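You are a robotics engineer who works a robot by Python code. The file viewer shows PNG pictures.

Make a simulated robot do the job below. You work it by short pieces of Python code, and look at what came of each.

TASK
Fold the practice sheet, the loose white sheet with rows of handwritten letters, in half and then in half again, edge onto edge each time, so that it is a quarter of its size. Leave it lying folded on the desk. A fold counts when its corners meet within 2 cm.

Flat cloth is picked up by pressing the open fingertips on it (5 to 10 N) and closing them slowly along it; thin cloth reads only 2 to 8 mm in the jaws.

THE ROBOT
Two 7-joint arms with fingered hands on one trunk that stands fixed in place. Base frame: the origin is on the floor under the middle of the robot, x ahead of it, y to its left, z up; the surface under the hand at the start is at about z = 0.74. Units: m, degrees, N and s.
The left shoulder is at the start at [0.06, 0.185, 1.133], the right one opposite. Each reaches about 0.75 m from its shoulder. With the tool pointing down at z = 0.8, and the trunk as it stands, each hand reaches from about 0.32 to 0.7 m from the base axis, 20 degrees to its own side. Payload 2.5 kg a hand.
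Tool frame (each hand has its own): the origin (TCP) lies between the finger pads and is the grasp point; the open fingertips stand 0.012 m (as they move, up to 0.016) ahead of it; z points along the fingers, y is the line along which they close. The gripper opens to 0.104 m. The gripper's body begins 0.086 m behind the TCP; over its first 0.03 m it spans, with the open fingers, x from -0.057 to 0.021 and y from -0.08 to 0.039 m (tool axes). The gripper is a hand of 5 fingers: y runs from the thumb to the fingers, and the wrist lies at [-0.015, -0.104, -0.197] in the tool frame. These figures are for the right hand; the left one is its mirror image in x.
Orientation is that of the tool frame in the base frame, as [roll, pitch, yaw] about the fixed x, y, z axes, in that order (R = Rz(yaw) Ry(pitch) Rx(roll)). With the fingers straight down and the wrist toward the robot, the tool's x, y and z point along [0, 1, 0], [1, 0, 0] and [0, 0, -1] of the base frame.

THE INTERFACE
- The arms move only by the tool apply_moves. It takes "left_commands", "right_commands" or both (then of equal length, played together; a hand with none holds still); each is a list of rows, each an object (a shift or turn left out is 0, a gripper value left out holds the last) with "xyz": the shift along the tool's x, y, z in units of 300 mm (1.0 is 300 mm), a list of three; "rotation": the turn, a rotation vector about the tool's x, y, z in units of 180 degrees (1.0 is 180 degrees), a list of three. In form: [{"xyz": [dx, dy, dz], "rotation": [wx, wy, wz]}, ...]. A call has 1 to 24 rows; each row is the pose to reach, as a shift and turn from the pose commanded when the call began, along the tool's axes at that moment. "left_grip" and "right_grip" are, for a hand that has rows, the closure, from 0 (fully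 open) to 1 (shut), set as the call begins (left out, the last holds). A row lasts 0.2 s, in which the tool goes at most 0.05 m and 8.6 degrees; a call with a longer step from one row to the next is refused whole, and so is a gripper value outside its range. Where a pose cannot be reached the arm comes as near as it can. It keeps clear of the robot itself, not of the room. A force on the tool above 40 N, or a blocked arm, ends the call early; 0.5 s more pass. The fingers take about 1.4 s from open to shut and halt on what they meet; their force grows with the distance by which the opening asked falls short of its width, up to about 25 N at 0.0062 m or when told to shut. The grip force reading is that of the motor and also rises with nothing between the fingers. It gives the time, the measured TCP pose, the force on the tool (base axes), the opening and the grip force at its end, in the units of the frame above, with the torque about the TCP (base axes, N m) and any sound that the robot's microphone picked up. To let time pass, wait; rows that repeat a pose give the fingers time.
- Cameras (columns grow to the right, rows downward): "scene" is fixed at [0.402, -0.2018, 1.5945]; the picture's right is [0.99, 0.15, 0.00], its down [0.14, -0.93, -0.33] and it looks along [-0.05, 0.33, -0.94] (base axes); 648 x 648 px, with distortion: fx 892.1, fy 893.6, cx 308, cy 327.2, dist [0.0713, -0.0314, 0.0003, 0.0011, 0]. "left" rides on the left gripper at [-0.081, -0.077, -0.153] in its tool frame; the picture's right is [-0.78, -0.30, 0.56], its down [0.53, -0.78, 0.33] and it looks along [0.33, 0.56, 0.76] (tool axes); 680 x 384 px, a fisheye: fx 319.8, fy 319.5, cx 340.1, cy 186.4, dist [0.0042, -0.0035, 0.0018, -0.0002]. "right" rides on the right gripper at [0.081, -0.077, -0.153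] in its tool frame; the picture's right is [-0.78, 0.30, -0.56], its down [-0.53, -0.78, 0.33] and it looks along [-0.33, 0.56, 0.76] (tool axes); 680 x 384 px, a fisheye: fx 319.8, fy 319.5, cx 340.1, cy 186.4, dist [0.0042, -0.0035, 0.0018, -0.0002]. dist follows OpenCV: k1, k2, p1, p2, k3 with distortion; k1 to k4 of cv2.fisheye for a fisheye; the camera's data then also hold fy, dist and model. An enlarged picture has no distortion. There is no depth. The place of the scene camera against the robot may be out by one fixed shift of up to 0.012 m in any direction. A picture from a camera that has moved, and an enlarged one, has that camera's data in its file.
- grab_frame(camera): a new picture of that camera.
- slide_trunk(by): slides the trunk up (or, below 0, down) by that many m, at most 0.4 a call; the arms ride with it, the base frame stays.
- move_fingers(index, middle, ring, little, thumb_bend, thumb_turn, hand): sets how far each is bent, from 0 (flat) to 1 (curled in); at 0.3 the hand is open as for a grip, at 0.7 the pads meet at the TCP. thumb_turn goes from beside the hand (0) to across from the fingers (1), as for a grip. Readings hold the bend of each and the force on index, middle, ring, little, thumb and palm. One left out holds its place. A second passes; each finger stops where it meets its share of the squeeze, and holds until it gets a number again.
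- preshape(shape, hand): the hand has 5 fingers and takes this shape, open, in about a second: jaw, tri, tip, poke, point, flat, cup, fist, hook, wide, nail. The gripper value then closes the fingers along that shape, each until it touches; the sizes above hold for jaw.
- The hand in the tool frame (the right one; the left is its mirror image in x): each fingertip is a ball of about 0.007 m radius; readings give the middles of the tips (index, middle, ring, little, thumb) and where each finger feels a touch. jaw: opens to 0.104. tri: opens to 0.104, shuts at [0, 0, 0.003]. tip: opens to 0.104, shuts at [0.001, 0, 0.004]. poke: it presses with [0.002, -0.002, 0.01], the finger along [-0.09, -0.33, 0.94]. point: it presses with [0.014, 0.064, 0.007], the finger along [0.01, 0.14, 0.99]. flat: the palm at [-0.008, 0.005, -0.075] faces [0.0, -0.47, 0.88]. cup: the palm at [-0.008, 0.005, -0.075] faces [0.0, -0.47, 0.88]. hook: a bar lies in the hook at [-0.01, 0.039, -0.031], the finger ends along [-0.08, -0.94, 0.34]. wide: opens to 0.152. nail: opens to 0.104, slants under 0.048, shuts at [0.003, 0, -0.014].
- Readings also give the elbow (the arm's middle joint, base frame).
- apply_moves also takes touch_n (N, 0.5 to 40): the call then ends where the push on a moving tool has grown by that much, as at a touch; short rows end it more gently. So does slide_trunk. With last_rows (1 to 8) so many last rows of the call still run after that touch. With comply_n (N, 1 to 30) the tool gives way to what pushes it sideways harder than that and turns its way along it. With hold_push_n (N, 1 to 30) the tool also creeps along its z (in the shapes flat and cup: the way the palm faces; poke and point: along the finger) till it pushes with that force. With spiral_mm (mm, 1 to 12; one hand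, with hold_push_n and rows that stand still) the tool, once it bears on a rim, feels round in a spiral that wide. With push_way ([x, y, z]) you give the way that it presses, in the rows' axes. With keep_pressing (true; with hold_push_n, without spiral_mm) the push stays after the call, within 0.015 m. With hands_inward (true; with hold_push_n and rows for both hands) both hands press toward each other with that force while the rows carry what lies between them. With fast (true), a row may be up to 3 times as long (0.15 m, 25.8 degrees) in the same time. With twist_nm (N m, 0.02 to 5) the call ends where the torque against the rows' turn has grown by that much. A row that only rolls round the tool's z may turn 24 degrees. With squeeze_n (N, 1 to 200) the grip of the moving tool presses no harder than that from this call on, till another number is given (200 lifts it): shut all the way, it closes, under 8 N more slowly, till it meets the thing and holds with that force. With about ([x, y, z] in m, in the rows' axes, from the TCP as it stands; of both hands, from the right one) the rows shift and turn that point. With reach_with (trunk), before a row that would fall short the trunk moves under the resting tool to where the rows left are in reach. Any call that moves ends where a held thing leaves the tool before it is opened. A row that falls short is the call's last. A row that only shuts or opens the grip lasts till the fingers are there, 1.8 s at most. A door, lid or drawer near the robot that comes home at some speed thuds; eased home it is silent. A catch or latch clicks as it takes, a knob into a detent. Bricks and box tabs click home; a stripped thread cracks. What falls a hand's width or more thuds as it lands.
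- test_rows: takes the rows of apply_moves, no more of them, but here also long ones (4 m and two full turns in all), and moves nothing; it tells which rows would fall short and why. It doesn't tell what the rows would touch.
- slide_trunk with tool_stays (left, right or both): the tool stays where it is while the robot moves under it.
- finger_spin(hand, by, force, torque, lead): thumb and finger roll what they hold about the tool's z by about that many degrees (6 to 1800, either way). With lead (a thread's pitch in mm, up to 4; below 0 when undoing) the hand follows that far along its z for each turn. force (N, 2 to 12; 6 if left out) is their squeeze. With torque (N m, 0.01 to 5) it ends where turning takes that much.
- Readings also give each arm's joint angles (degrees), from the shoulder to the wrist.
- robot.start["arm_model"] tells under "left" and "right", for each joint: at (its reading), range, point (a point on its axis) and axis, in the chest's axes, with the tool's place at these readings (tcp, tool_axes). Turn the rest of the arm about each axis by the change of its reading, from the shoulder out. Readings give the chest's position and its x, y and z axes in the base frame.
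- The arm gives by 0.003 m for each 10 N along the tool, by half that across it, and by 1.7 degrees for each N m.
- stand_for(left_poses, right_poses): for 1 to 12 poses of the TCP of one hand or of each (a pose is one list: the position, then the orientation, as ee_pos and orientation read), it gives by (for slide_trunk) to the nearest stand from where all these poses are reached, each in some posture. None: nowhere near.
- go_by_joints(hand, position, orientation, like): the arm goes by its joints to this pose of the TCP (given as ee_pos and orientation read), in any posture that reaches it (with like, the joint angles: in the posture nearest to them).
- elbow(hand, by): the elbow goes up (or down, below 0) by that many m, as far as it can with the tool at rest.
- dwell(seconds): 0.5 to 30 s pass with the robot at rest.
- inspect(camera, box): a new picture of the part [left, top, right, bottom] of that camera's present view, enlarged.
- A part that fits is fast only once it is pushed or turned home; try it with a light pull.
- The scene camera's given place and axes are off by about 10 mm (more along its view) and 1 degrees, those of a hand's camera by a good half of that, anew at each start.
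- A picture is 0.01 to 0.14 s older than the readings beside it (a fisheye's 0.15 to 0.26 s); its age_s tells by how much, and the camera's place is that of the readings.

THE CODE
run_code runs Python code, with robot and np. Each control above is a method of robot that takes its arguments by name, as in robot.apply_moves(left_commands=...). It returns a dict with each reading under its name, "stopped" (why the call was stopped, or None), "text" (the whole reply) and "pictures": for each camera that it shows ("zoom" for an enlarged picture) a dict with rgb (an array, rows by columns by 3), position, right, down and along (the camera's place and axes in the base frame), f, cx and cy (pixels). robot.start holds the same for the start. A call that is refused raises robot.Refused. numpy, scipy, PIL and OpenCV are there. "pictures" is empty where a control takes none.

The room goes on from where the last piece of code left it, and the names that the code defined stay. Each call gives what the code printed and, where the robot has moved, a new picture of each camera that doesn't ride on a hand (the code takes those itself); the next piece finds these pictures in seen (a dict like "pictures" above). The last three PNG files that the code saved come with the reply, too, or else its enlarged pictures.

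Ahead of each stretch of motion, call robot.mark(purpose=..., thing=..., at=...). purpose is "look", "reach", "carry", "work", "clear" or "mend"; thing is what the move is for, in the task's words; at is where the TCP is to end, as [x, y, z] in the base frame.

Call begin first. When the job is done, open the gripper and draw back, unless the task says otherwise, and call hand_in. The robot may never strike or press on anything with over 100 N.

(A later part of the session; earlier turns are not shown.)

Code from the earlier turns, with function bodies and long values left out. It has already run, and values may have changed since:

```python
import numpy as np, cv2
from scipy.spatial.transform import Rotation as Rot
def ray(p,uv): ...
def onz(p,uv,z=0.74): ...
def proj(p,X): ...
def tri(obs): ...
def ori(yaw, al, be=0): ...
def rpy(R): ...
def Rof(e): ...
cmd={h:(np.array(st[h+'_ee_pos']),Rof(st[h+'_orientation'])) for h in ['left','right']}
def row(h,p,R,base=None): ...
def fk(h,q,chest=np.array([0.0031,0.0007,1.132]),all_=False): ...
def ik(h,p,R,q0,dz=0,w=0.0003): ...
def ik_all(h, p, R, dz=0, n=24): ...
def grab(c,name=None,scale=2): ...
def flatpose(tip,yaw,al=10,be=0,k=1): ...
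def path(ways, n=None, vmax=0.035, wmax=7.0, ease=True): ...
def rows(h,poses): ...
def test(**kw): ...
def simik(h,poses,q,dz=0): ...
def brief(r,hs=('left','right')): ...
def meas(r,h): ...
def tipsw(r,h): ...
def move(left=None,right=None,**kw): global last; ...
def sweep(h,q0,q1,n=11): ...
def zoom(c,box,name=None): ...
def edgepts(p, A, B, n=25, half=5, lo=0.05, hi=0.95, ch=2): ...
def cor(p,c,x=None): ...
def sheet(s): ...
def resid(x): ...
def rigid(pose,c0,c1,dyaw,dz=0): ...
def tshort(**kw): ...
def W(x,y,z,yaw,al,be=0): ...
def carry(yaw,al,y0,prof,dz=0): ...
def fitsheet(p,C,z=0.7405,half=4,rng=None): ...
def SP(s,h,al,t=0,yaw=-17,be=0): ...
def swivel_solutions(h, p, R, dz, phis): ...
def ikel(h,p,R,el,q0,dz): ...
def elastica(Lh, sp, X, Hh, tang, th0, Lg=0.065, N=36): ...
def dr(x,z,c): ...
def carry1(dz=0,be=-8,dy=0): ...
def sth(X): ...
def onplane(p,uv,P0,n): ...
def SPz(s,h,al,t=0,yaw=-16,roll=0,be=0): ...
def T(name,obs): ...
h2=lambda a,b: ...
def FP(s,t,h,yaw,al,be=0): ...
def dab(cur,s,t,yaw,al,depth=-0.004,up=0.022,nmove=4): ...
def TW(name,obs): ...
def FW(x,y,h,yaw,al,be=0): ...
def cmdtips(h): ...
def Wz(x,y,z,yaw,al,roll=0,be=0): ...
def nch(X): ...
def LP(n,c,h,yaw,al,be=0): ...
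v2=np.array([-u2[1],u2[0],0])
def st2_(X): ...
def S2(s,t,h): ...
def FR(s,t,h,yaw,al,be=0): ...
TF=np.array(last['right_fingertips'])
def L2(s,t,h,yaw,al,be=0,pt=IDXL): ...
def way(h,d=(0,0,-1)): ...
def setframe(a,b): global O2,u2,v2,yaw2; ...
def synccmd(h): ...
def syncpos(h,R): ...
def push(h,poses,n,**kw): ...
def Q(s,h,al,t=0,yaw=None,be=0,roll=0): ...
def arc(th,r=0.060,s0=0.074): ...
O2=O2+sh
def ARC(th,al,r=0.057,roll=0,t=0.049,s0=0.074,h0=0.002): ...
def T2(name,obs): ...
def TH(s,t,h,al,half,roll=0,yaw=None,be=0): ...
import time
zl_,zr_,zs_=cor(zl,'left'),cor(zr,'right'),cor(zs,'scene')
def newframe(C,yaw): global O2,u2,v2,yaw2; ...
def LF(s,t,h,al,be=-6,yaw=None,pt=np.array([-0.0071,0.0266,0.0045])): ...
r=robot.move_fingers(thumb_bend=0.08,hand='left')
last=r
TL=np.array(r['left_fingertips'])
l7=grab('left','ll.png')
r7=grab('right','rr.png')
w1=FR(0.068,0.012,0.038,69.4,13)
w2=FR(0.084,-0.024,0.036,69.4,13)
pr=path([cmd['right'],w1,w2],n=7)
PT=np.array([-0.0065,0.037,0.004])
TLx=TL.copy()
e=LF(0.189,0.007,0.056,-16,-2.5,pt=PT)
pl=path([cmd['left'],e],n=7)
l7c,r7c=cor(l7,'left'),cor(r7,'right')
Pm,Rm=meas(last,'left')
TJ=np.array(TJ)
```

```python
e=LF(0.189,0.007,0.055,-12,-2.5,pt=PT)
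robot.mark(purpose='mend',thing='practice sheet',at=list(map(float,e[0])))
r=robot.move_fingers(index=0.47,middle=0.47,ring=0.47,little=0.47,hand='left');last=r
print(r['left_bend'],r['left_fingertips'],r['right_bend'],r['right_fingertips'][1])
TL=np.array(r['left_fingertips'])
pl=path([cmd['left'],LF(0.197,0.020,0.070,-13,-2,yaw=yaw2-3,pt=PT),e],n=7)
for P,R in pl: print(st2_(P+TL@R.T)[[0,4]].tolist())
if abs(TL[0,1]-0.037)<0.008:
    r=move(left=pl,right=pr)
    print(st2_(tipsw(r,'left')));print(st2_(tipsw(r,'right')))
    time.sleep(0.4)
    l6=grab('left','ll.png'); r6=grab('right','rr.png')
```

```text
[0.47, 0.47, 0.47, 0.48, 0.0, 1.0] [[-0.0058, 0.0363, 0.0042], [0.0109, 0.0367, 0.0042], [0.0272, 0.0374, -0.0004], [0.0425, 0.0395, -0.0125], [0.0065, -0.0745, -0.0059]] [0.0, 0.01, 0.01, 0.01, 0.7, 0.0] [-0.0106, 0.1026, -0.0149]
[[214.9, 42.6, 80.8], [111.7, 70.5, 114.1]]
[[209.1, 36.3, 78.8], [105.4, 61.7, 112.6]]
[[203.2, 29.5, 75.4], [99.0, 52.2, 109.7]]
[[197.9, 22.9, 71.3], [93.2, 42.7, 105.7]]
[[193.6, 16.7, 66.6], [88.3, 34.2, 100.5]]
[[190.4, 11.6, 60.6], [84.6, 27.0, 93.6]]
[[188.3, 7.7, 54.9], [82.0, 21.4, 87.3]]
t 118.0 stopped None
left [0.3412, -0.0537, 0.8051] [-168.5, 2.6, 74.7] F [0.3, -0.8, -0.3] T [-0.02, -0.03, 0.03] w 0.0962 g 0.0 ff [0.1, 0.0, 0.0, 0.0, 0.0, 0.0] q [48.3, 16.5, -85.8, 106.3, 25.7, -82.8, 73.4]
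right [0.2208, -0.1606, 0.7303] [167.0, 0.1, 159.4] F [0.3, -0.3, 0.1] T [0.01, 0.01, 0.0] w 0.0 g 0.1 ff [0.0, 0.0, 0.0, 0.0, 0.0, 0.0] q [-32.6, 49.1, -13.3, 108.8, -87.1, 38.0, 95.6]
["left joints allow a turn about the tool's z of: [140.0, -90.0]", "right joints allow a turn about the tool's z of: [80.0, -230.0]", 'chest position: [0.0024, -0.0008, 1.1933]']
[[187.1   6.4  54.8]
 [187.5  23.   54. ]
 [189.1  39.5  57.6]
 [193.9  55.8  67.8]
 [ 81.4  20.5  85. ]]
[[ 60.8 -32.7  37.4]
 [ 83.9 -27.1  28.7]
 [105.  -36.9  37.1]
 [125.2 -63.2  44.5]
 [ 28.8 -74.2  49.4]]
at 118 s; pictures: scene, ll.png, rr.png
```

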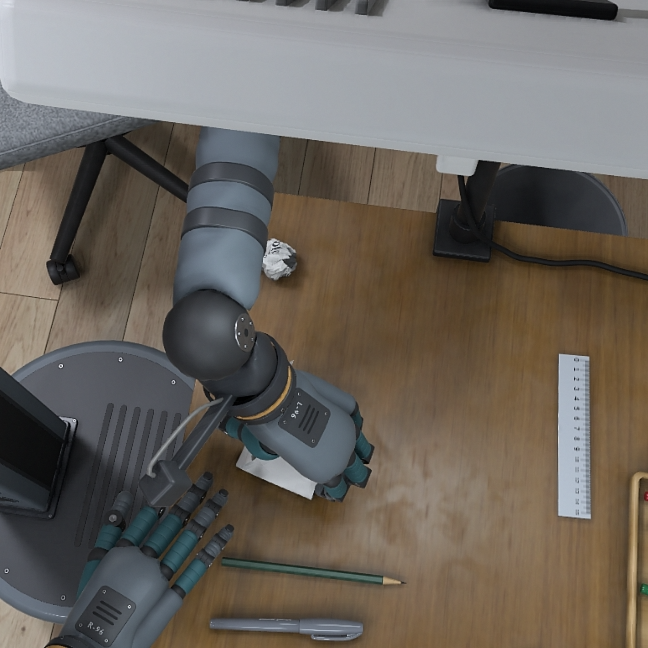

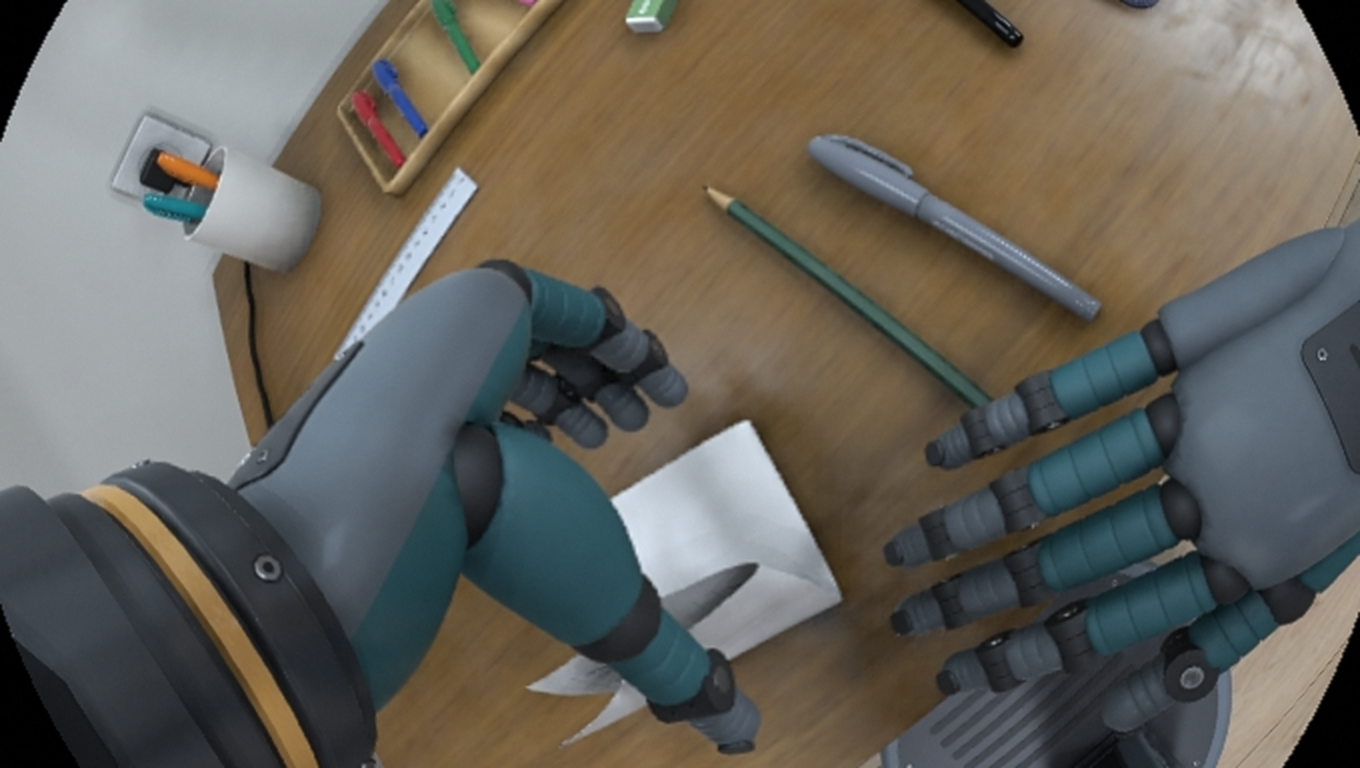

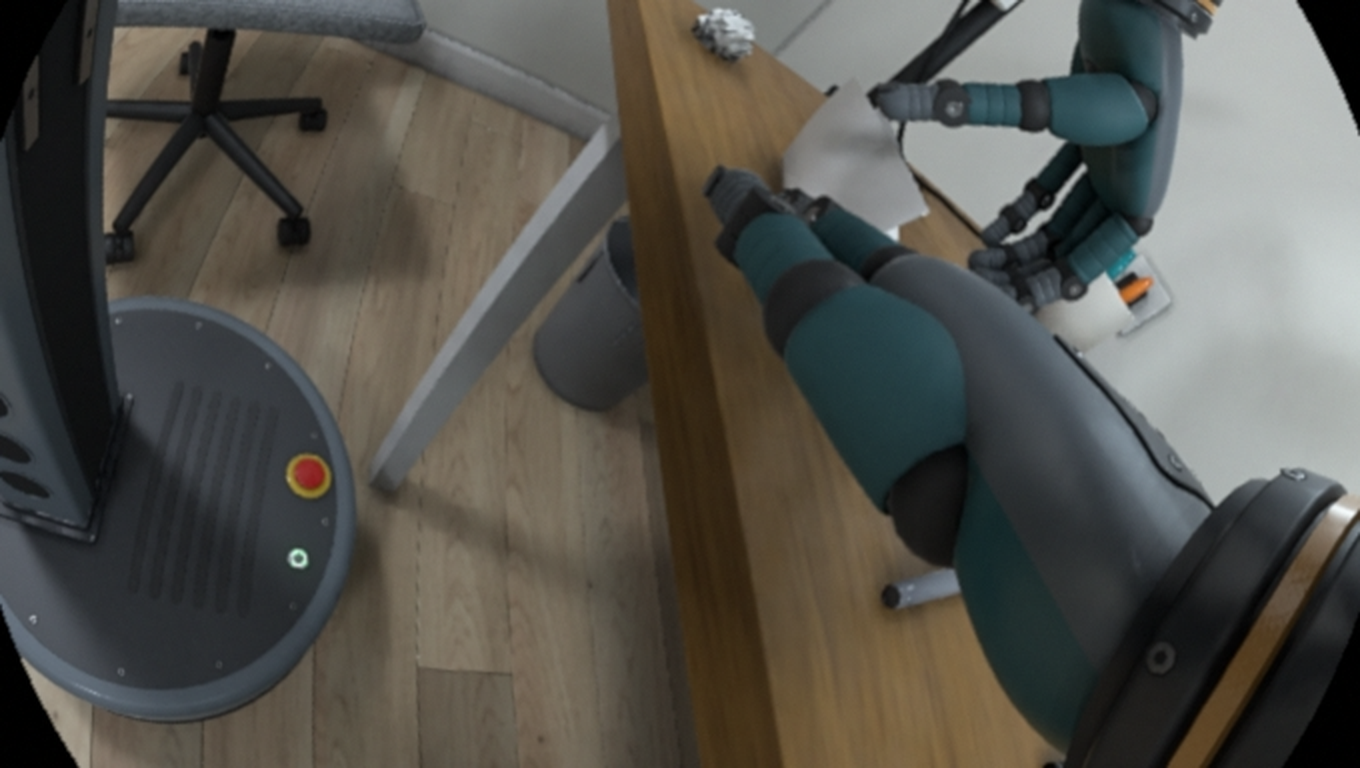

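```python
zl=zoom('left',[340,195,460,315],'zl.png'); zr=zoom('right',[375,25,495,145],'zr.png'); zs=zoom('scene',[220,410,330,520],'zs.png')
print(last['left_fingertips'],last['right_fingertips'][1])
```

```text
[[-0.0058, 0.0363, 0.0042], [0.0109, 0.0367, 0.0042], [0.0272, 0.0374, -0.0004], [0.043, 0.0399, -0.0121], [0.0071, -0.0734, -0.0049]] [-0.0106, 0.1026, -0.0149]
at 118 s; pictures: zl.png, zr.png, zs.png
```

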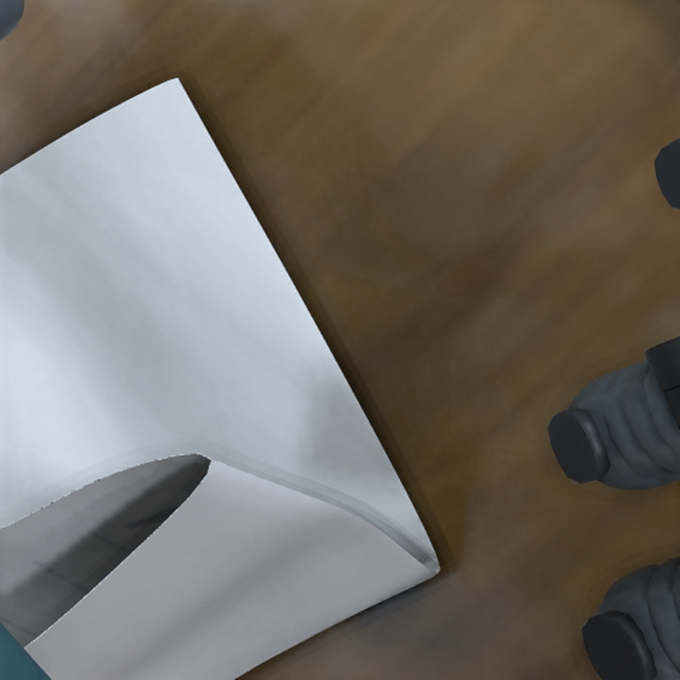

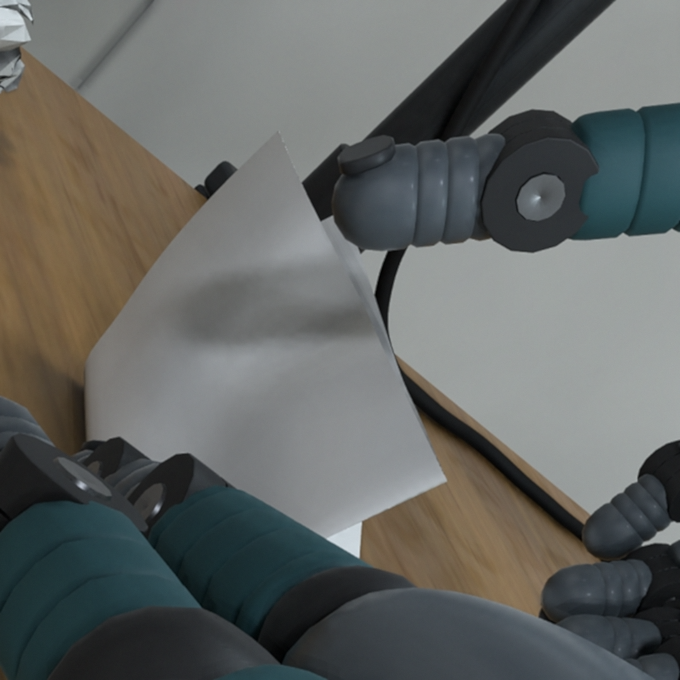

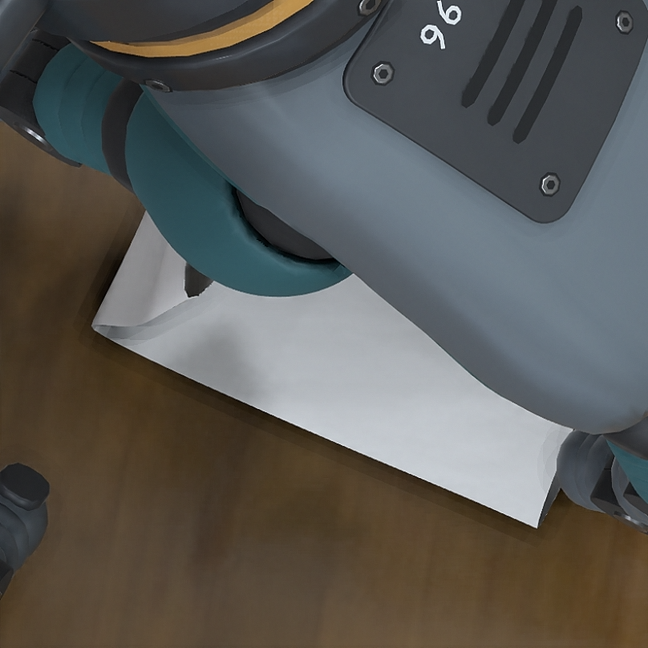

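```python
zl0=zl_;zl_,zr_,zs_=cor(zl,'left'),cor(zr,'right'),cor(zs,'scene')
A=T2('low far right',[(zl_,(178,78)),(zs_,(538,528)),(zl0,(354,22))])
B=T2('top right',[(zl_,(210,460)),(zs_,(188,297)),(zr_,(446,482))])
H=T2('hinge right',[(zl_,(440,571)),(zs_,(92,327))])
print(np.linalg.norm(A-H),np.linalg.norm(B-H))
T2('outer left',[(cor(l6,'left'),h2(561,745)),(zr_,(279,131))])
for uv in [(434,562),(420,556),(400,540),(362,516),(300,492)]: print(st2_(onplane(zl_,uv,S2(0,0.001,0),v2)) if False else uv)
print(st2_(onz(zl_,(0,174),O2[2]+0.005)),st2_(onz(zl_,(236,678),O2[2]+0.005)),st2_(onz(zs_,(145,212),O2[2]+0.005)))
```

```text
low far right [180.2   0.2   2.7] [0.5 1.2 0.9]
top right [121.2   2.2  63.8] [0.9 0.8 0.6]
hinge right [98.2  2.4 -7.6] [0.5 0.5]
0.08270096679487116 0.07498639848193665
outer left [90.8 95.6 68.3] [1.6 1.6]
(434, 562)
(420, 556)
(400, 540)
(362, 516)
(300, 492)
[[181.1  33.6   5. ]] [[97.8 33.1  5. ]] [[99.7 21.9  5. ]]
at 118 s; pictures: none, as the robot has not moved
```

```python
PT=np.array([-0.0058,0.0363,0.0042])
e=LF(0.189,0.008,0.0068,-17,-2.5,pt=PT)
pl=path([cmd['left'],LF(0.1895,0.008,0.020,-16,-2.5,pt=PT),e],n=6)
print(tshort(left=pl))
robot.mark(purpose='mend',thing='practice sheet',at=list(map(float,e[0])))
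r=move(left=pl+[pl[-1]])
print(st2_(tipsw(r,'left')));print(r['left_bend'],r['left_fingertips'])
time.sleep(0.3)
l6=grab('left','ll.png'); r6=grab('right','rr.png')
```

```text
every row is in reach
t 119.9 stopped None
left [0.3452, -0.0518, 0.7622] [-163.4, 2.3, 74.5] F [0.2, 0.3, 2.4] T [-0.01, -0.1, 0.0] w 0.0962 g 1.4 ff [1.1, 1.5, 0.1, 0.0, 0.1, 0.0] q [45.9, 14.1, -86.1, 95.2, 28.6, -76.3, 68.6]
right [0.2194, -0.16, 0.7312] [167.0, 0.2, 159.4] F [-0.5, -0.6, 0.0] T [-0.02, -0.01, 0.05] w 0.0 g 0.1 ff [0.0, 0.1, 0.1, 0.0, 0.0, 0.0] q [-32.7, 49.1, -13.3, 108.8, -87.1, 38.0, 95.5]
["left joints allow a turn about the tool's z of: [110.0, -60.0]", 'chest position: [0.0022, -0.0006, 1.1933]']
[[189.3   9.1   8.8]
 [188.7  25.3   8.3]
 [191.8  42.2  11.6]
 [197.6  58.4  21.5]
 [ 86.8  24.4  48.7]]
[0.47, 0.47, 0.47, 0.47, 0.1, 1.0] [[-0.0058, 0.0363, 0.0042], [0.0104, 0.0356, 0.0043], [0.0272, 0.0374, -0.0004], [0.043, 0.0399, -0.0121], [0.0077, -0.0735, -0.0052]]
at 120 s; pictures: scene, ll.png, rr.png
```

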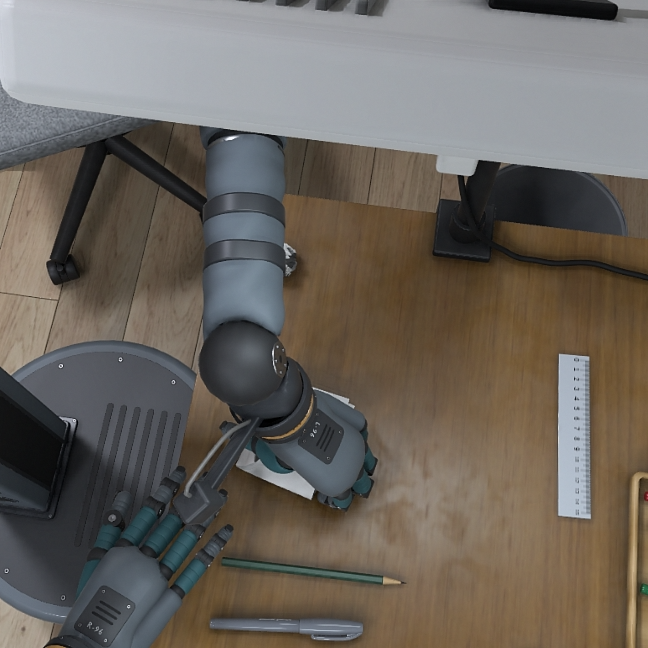

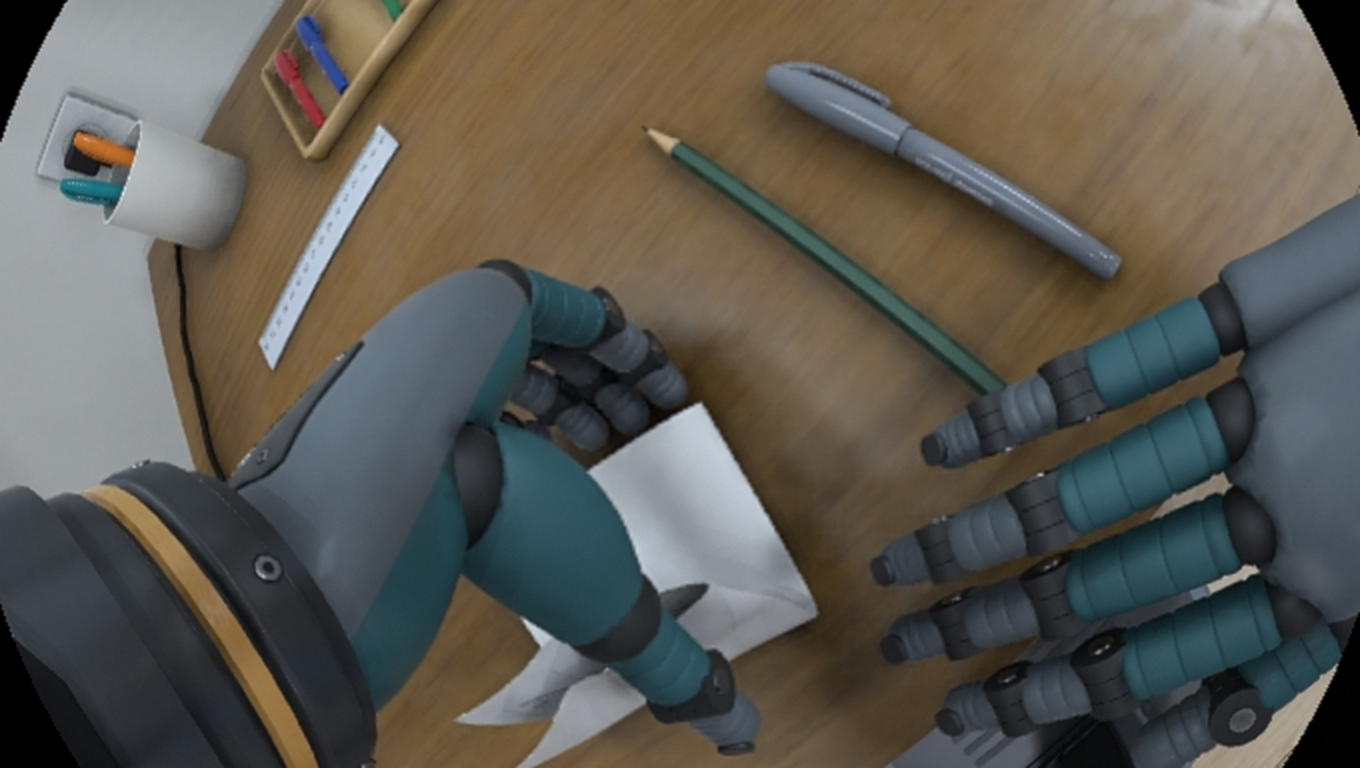

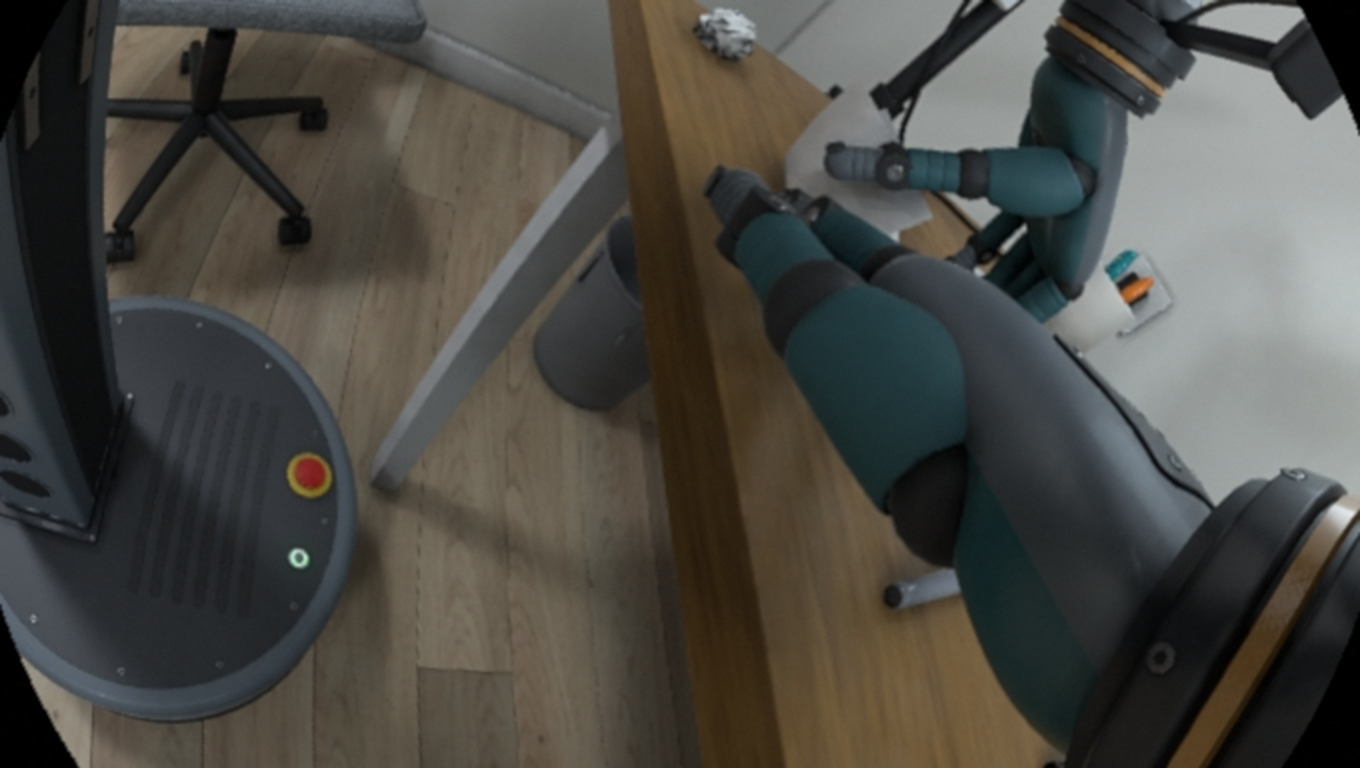

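```python
robot.mark(purpose='work',thing='practice sheet',at=list(map(float,cmd['left'][0])))
r=robot.move_fingers(thumb_bend=0.57,hand='left');last=r;brief(r)
print(r['left_bend'],r['left_fingertips']);print(st2_(tipsw(r,'left')))
time.sleep(0.6)
print(st2_(cmdtips('left')))
l6=grab('left','ll.png'); r6=grab('right','rr.png')
```

```text
t 121.2 stopped None
left [0.3448, -0.0536, 0.7625] [-163.6, 2.4, 74.5] F [-0.3, 1.3, 3.5] T [-0.04, -0.08, 0.04] w 0.0599 g 0.9 ff [1.5, 2.1, 0.1, 0.0, 0.0, 0.0] q [45.8, 14.1, -86.1, 95.3, 28.5, -76.3, 68.6]
right [0.2194, -0.1598, 0.7314] [167.0, 0.2, 159.4] F [0.9, 0.1, -0.1] T [0.0, 0.03, -0.01] w 0.0 g 0.1 ff [0.0, 0.0, 0.1, 0.0, 0.0, 0.1] q [-32.7, 49.1, -13.3, 108.8, -87.1, 38.0, 95.6]
['chest position: [0.0019, -0.0006, 1.1933]']
[0.47, 0.47, 0.47, 0.47, 0.4, 1.0] [[-0.0058, 0.0363, 0.0042], [0.0109, 0.038, 0.0029], [0.0272, 0.0374, -0.0004], [0.043, 0.0399, -0.0121], [0.0024, -0.038, 0.0038]]
[[189.5   7.2   9.3]
 [191.5  23.9   9.3]
 [191.9  40.3  12. ]
 [197.6  56.6  21.8]
 [118.3  16.5  30.3]]
[[191.    7.4   7.8]
 [188.4  24.3   7.8]
 [192.1  40.9   9.8]
 [196.8  57.7  19.8]
 [127.7  14.9  25.8]]
at 122 s; pictures: scene, ll.png, rr.png
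```

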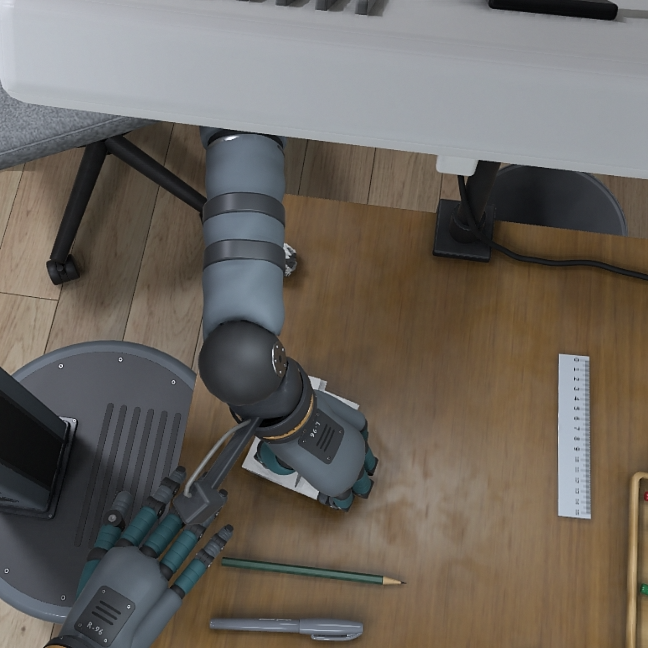

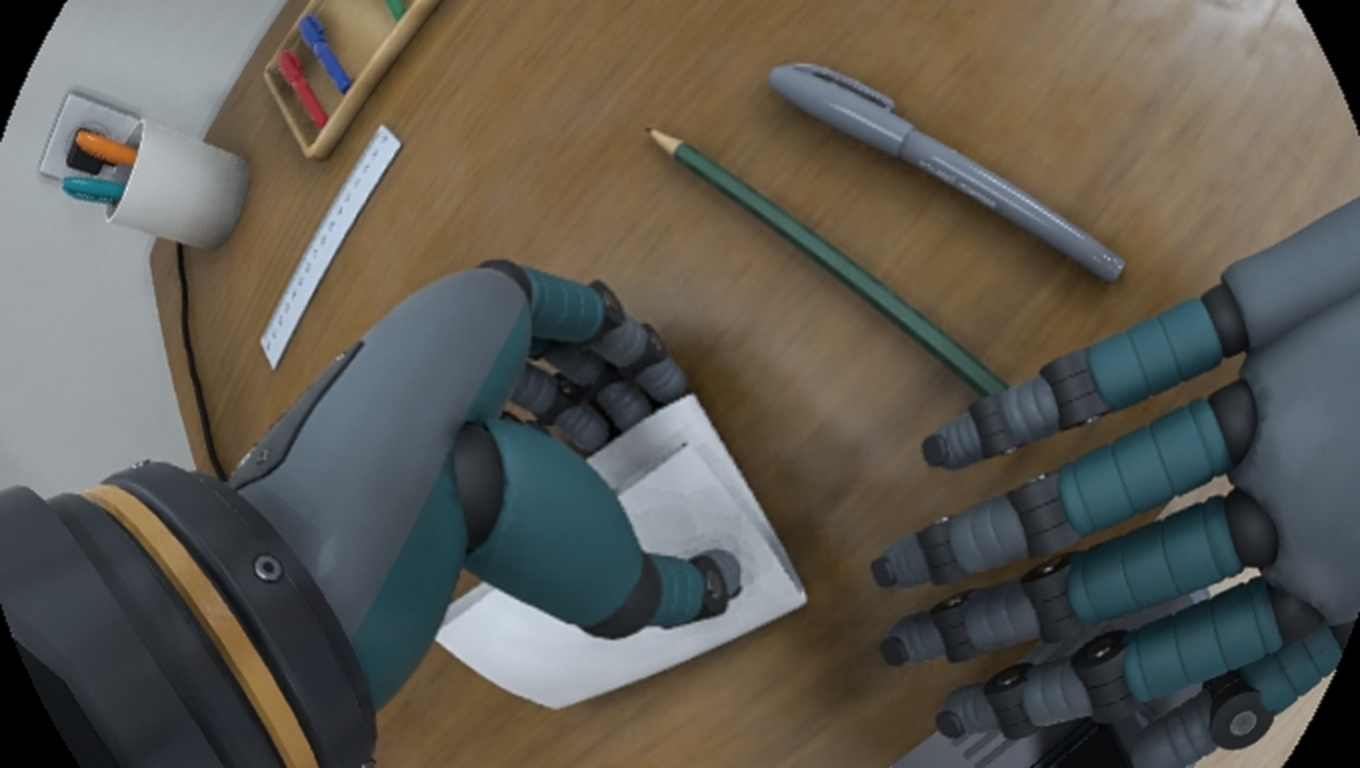

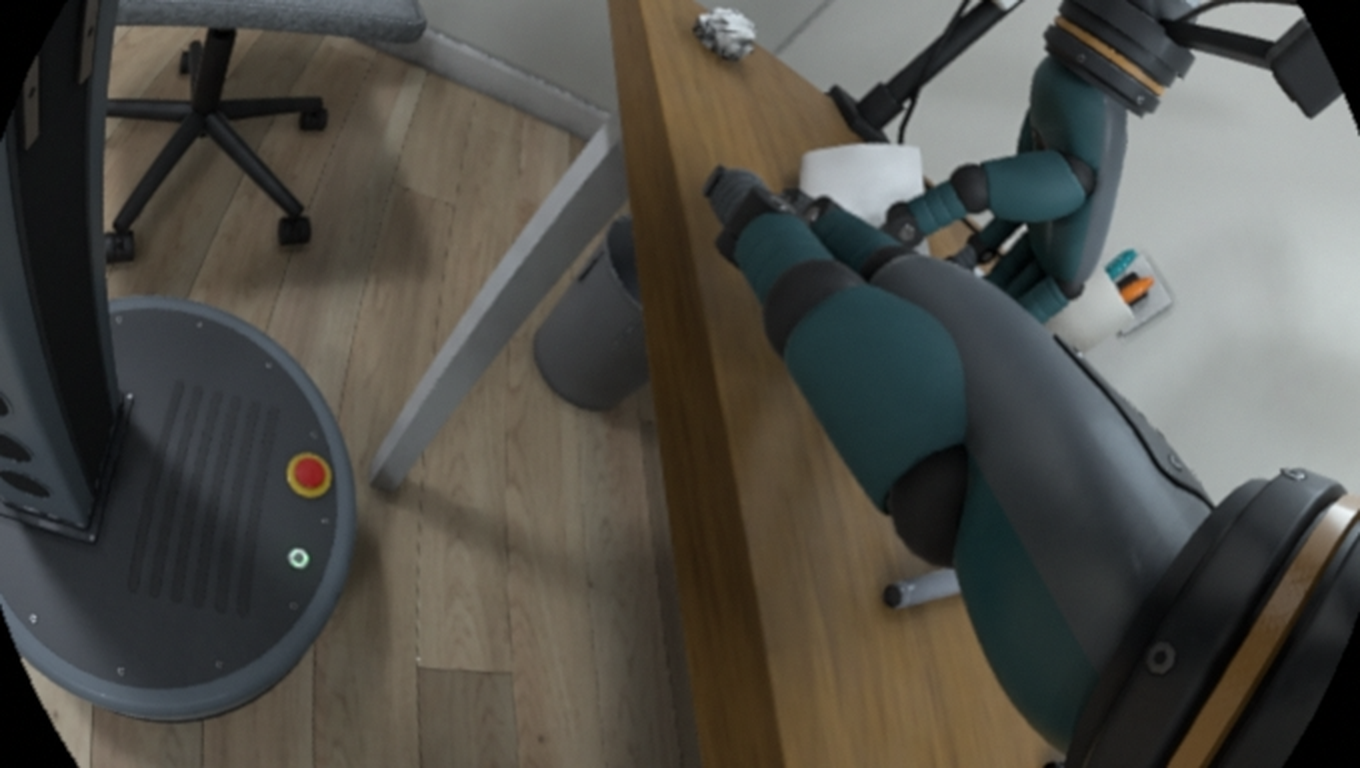

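```python
zl=zoom('left',[300,185,430,315],'zl.png'); zs=zoom('scene',[230,410,340,520],'zs.png')
X=cmdtips('left');TL=(X-cmd['left'][0])@cmd['left'][1];print(np.round(TL,4))
for al in (-8,-3,-1,0):
    P,R=LF(0.189,0.008,0.0068,al,-2.5,pt=PT);print(al,st2_(P+TL@R.T).tolist())
```

```text
[[-0.006   0.0358  0.0033]
 [ 0.0104  0.0352  0.0027]
 [ 0.0269  0.038  -0.001 ]
 [ 0.0433  0.0394 -0.0126]
 [ 0.0005 -0.027   0.0034]]
-8 [[188.6, 7.8, 7.8], [188.1, 24.3, 7.7], [191.4, 40.9, 10.2], [194.4, 57.8, 20.8], [126.4, 14.7, 16.1]]
-3 [[188.6, 7.8, 7.7], [188.0, 24.3, 7.6], [191.0, 40.9, 10.4], [192.9, 57.8, 21.2], [125.8, 14.5, 10.7]]
-1 [[188.5, 7.8, 7.7], [188.0, 24.3, 7.6], [190.8, 40.9, 10.5], [192.4, 57.8, 21.4], [125.7, 14.4, 8.4]]
0 [[188.5, 7.8, 7.7], [187.9, 24.3, 7.6], [190.7, 40.9, 10.5], [192.1, 57.8, 21.4], [125.7, 14.3, 7.3]]
at 122 s; pictures: scene, zl.png, zs.png
```

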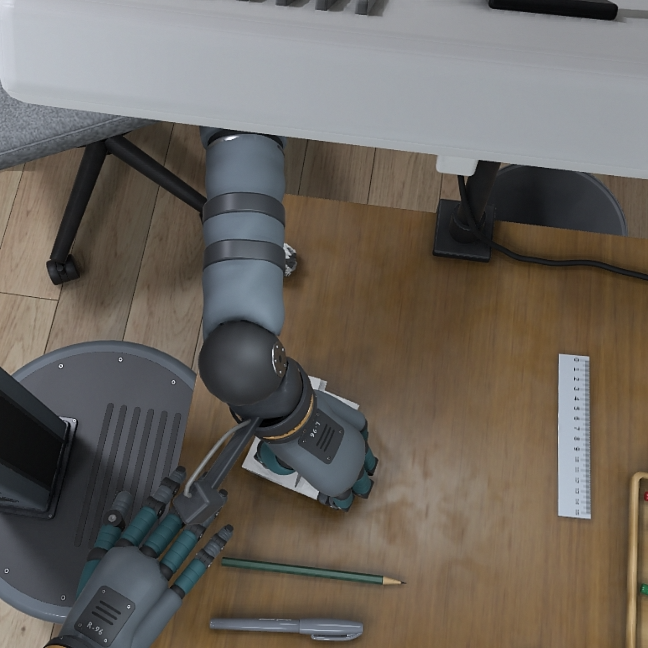

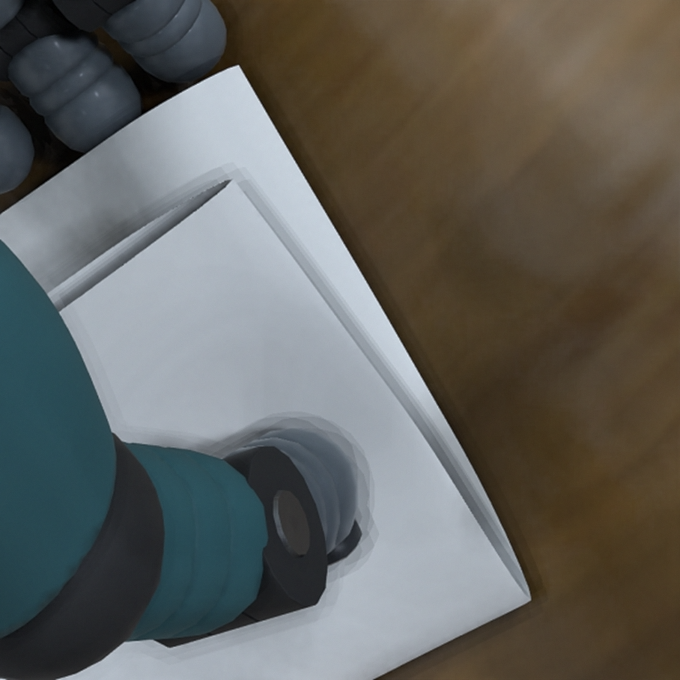

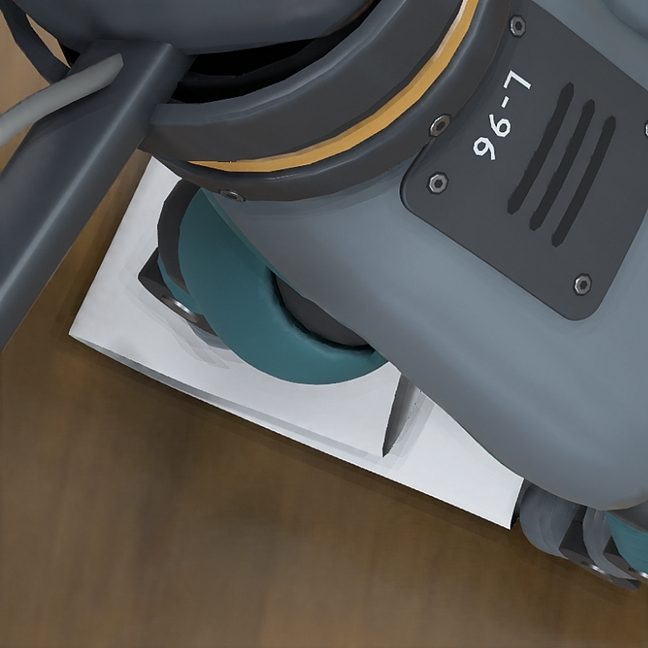

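```python
e=LF(0.189,0.008,0.0060,-0.8,-2.5,pt=PT)
pl=path([cmd['left'],e],n=5)
print(tshort(left=pl))
robot.mark(purpose='work',thing='practice sheet',at=list(map(float,e[0])))
r=move(left=pl+[pl[-1]]);cmd['left']=e
print(st2_(tipsw(r,'left')));print(r['left_bend'],r['left_fingertips'])
time.sleep(0.3)
l6=grab('left','ll.png')
zl=zoom('left',[300,185,430,315],'zl.png'); zs=zoom('scene',[230,410,340,520],'zs.png')
```

```text
every row is in reach
t 123.4 stopped None
left [0.3414, -0.0526, 0.7533] [-179.5, 2.4, 74.7] F [0.6, 1.3, 7.3] T [0.06, 0.0, -0.02] w 0.0481 g 1.5 ff [0.1, 2.9, 0.0, 0.1, 0.0, 0.0] q [40.1, 17.9, -92.9, 102.5, 3.5, -73.5, 81.4]
right [0.2194, -0.16, 0.7313] [167.0, 0.2, 159.4] F [0.1, -0.3, 0.3] T [0.01, 0.03, -0.01] w 0.0 g 0.0 ff [0.0, 0.1, 0.0, 0.1, 0.0, 0.0] q [-32.5, 49.0, -13.3, 108.6, -87.0, 38.1, 95.4]
["left joints allow a turn about the tool's z of: [70.0, -60.0]", 'chest position: [0.0012, -0.0019, 1.1944]']
[[189.4   7.6   9.6]
 [188.1  23.8   8.3]
 [189.7  41.   13. ]
 [192.3  57.2  24. ]
 [126.9  13.7  11.5]]
[0.47, 0.48, 0.47, 0.47, 0.52, 1.0] [[-0.006, 0.0371, 0.0044], [0.0102, 0.0359, 0.0051], [0.0272, 0.0374, -0.0004], [0.043, 0.0399, -0.0121], [0.0001, -0.0254, 0.0028]]
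at 123 s; pictures: scene, ll.png, zl.png, zs.png
```

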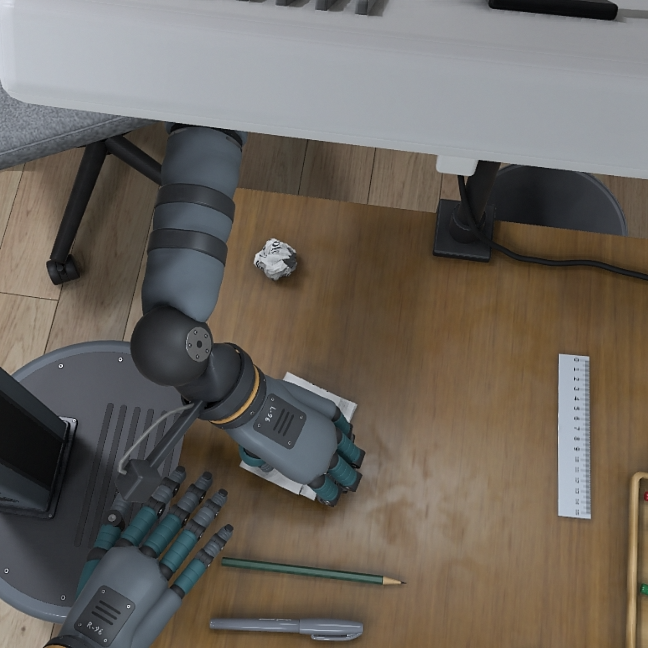

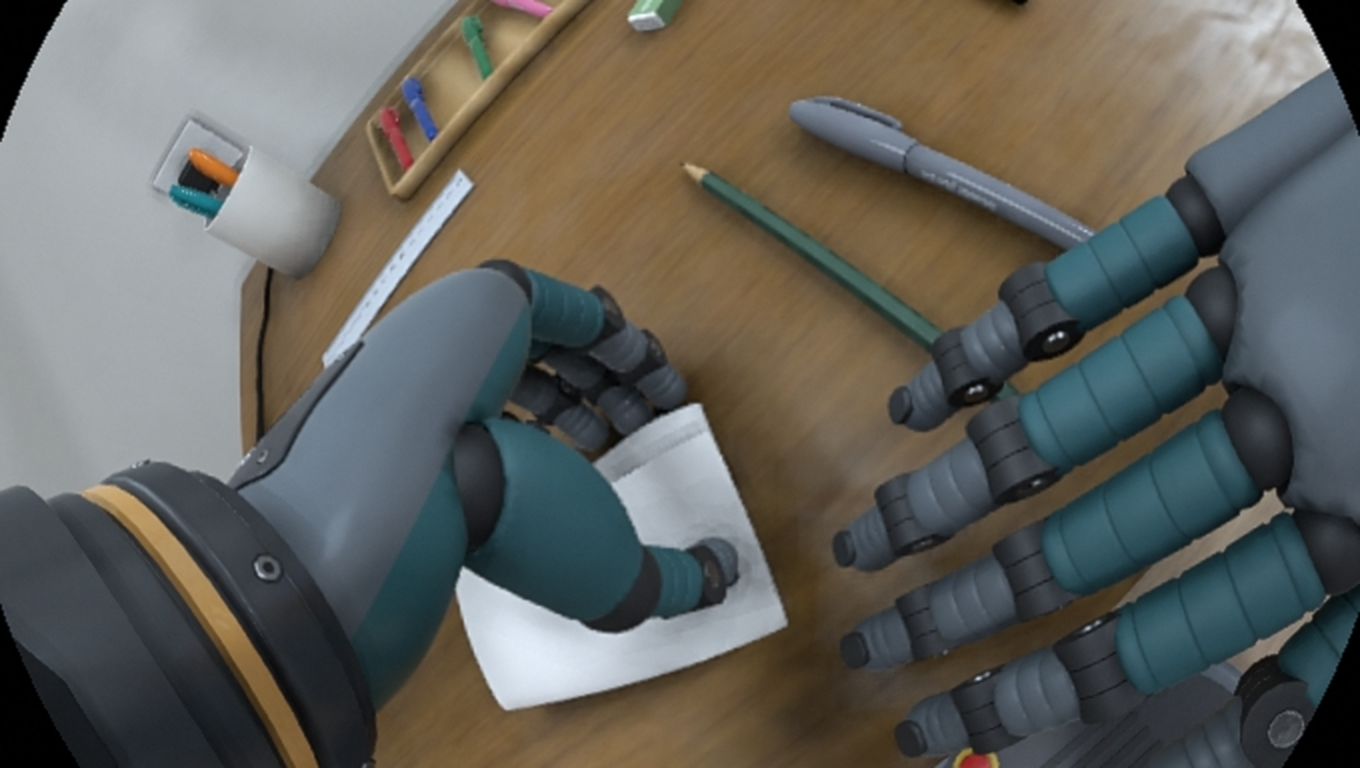

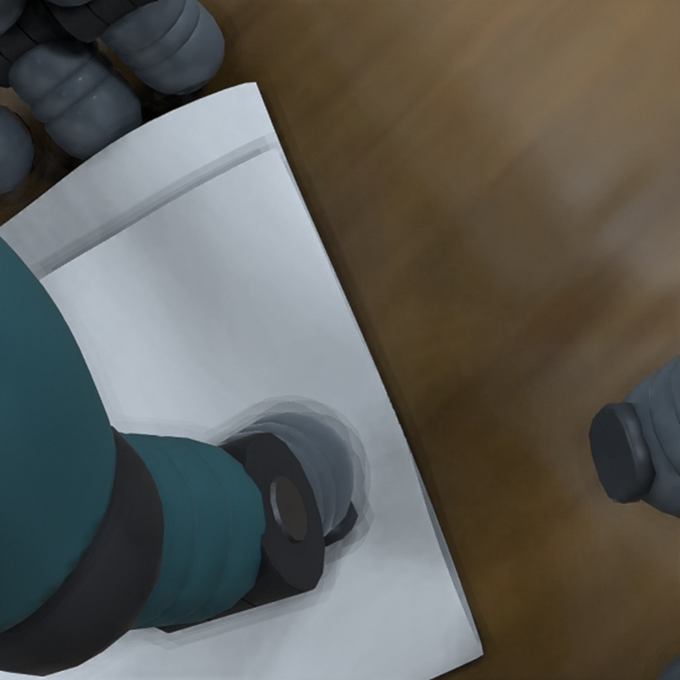

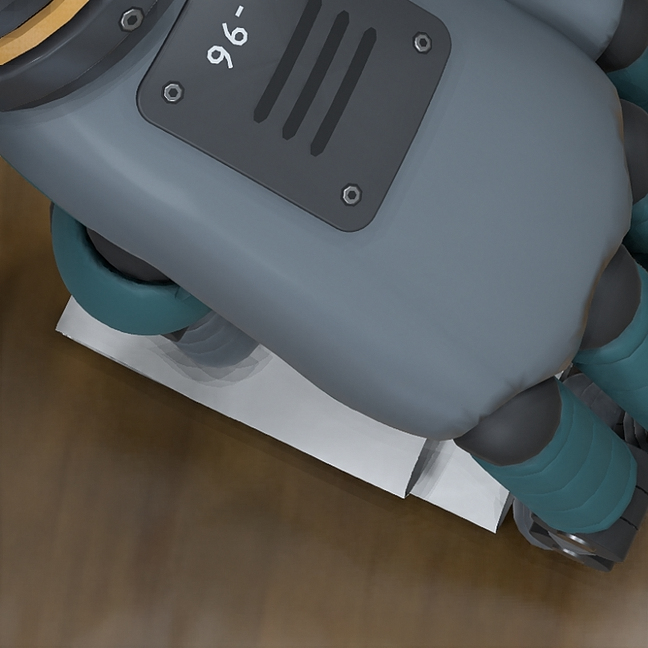

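```python
zl_,zs_=cor(zl,'left'),cor(zs,'scene')
A=T2('low far right',[(zl_,(256,83)),(zs_,(497,532))])
B=T2('top right',[(zl_,(277,148)),(zs_,(405,498))])
H=T2('hinge right',[(zl_,(483,655)),(zs_,(55,330))])
for hh in (0.003,0.006,0.009):
    print(hh,[st2_(onz(zl_,uv,O2[2]+hh))[0].tolist() for uv in [(256,83),(200,97),(150,120),(80,165),(0,225)]])
print(proj(zl_,tipsw(last,'left')))
```

```text
low far right [182.8   2.7  -0.8] [0.2 0.2]
top right [167.5   0.5   7. ] [0.2 0.2]
hinge right [101.8   3.8  -4.1] [0.4 0.4]
0.003 [[180.4, 1.5, 3.0], [183.4, 10.2, 3.0], [184.7, 18.9, 3.0], [184.6, 32.2, 3.0], [183.2, 48.2, 3.0]]
0.006 [[178.5, 0.4, 6.0], [181.5, 9.0, 6.0], [182.8, 17.5, 6.0], [182.7, 30.5, 6.0], [181.3, 46.4, 6.0]]
0.009 [[176.7, -0.7, 9.0], [179.6, 7.8, 9.0], [180.8, 16.1, 9.0], [180.7, 28.9, 9.0], [179.4, 44.5, 9.0]]
[[ 177.9322   39.5102]
 [  97.3684  106.5029]
 [ -15.0608  147.1894]
 [-151.32    166.7294]
 [ 281.3574  471.016 ]]
at 123 s; pictures: none, as the robot has not moved
```

```python
robot.mark(purpose='work',thing='practice sheet',at=list(map(float,cmd['left'][0])))
r=robot.move_fingers(thumb_bend=0.66,hand='left');last=r;brief(r)
print(r['left_bend'],r['left_fingertips']);print(st2_(tipsw(r,'left')))
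time.sleep(0.5)
l6=grab('left','ll.png')
zl=zoom('left',[300,185,430,315],'zl.png'); zs=zoom('scene',[230,410,340,520],'zs.png')
```

```text
t 124.4 stopped None
left [0.3412, -0.0525, 0.7533] [-179.4, 2.4, 74.7] F [-0.3, 1.4, 8.1] T [0.07, -0.07, 0.03] w 0.0408 g 2.2 ff [0.0, 3.7, 0.0, 0.0, 0.0, 0.0] q [40.2, 18.0, -92.8, 102.5, 3.6, -73.5, 81.3]
right [0.2196, -0.16, 0.7313] [167.0, 0.2, 159.4] F [0.0, 0.5, -0.1] T [0.01, 0.02, 0.03] w 0.0 g 0.0 ff [0.1, 0.1, 0.0, 0.0, 0.0, 0.0] q [-32.4, 49.0, -13.3, 108.6, -87.0, 38.1, 95.5]
['chest position: [0.001, -0.0018, 1.1943]']
[0.46, 0.48, 0.47, 0.47, 0.65, 1.0] [[-0.0063, 0.0372, 0.0045], [0.0102, 0.0359, 0.0051], [0.0272, 0.0374, -0.0004], [0.043, 0.0399, -0.0121], [-0.0016, -0.017, 0.0041]]
[[189.2   7.3   9.5]
 [187.9  23.8   8.2]
 [189.5  41.   13. ]
 [192.1  57.3  24. ]
 [135.   12.   10.2]]
at 124 s; pictures: scene, ll.png, zl.png, zs.png
```

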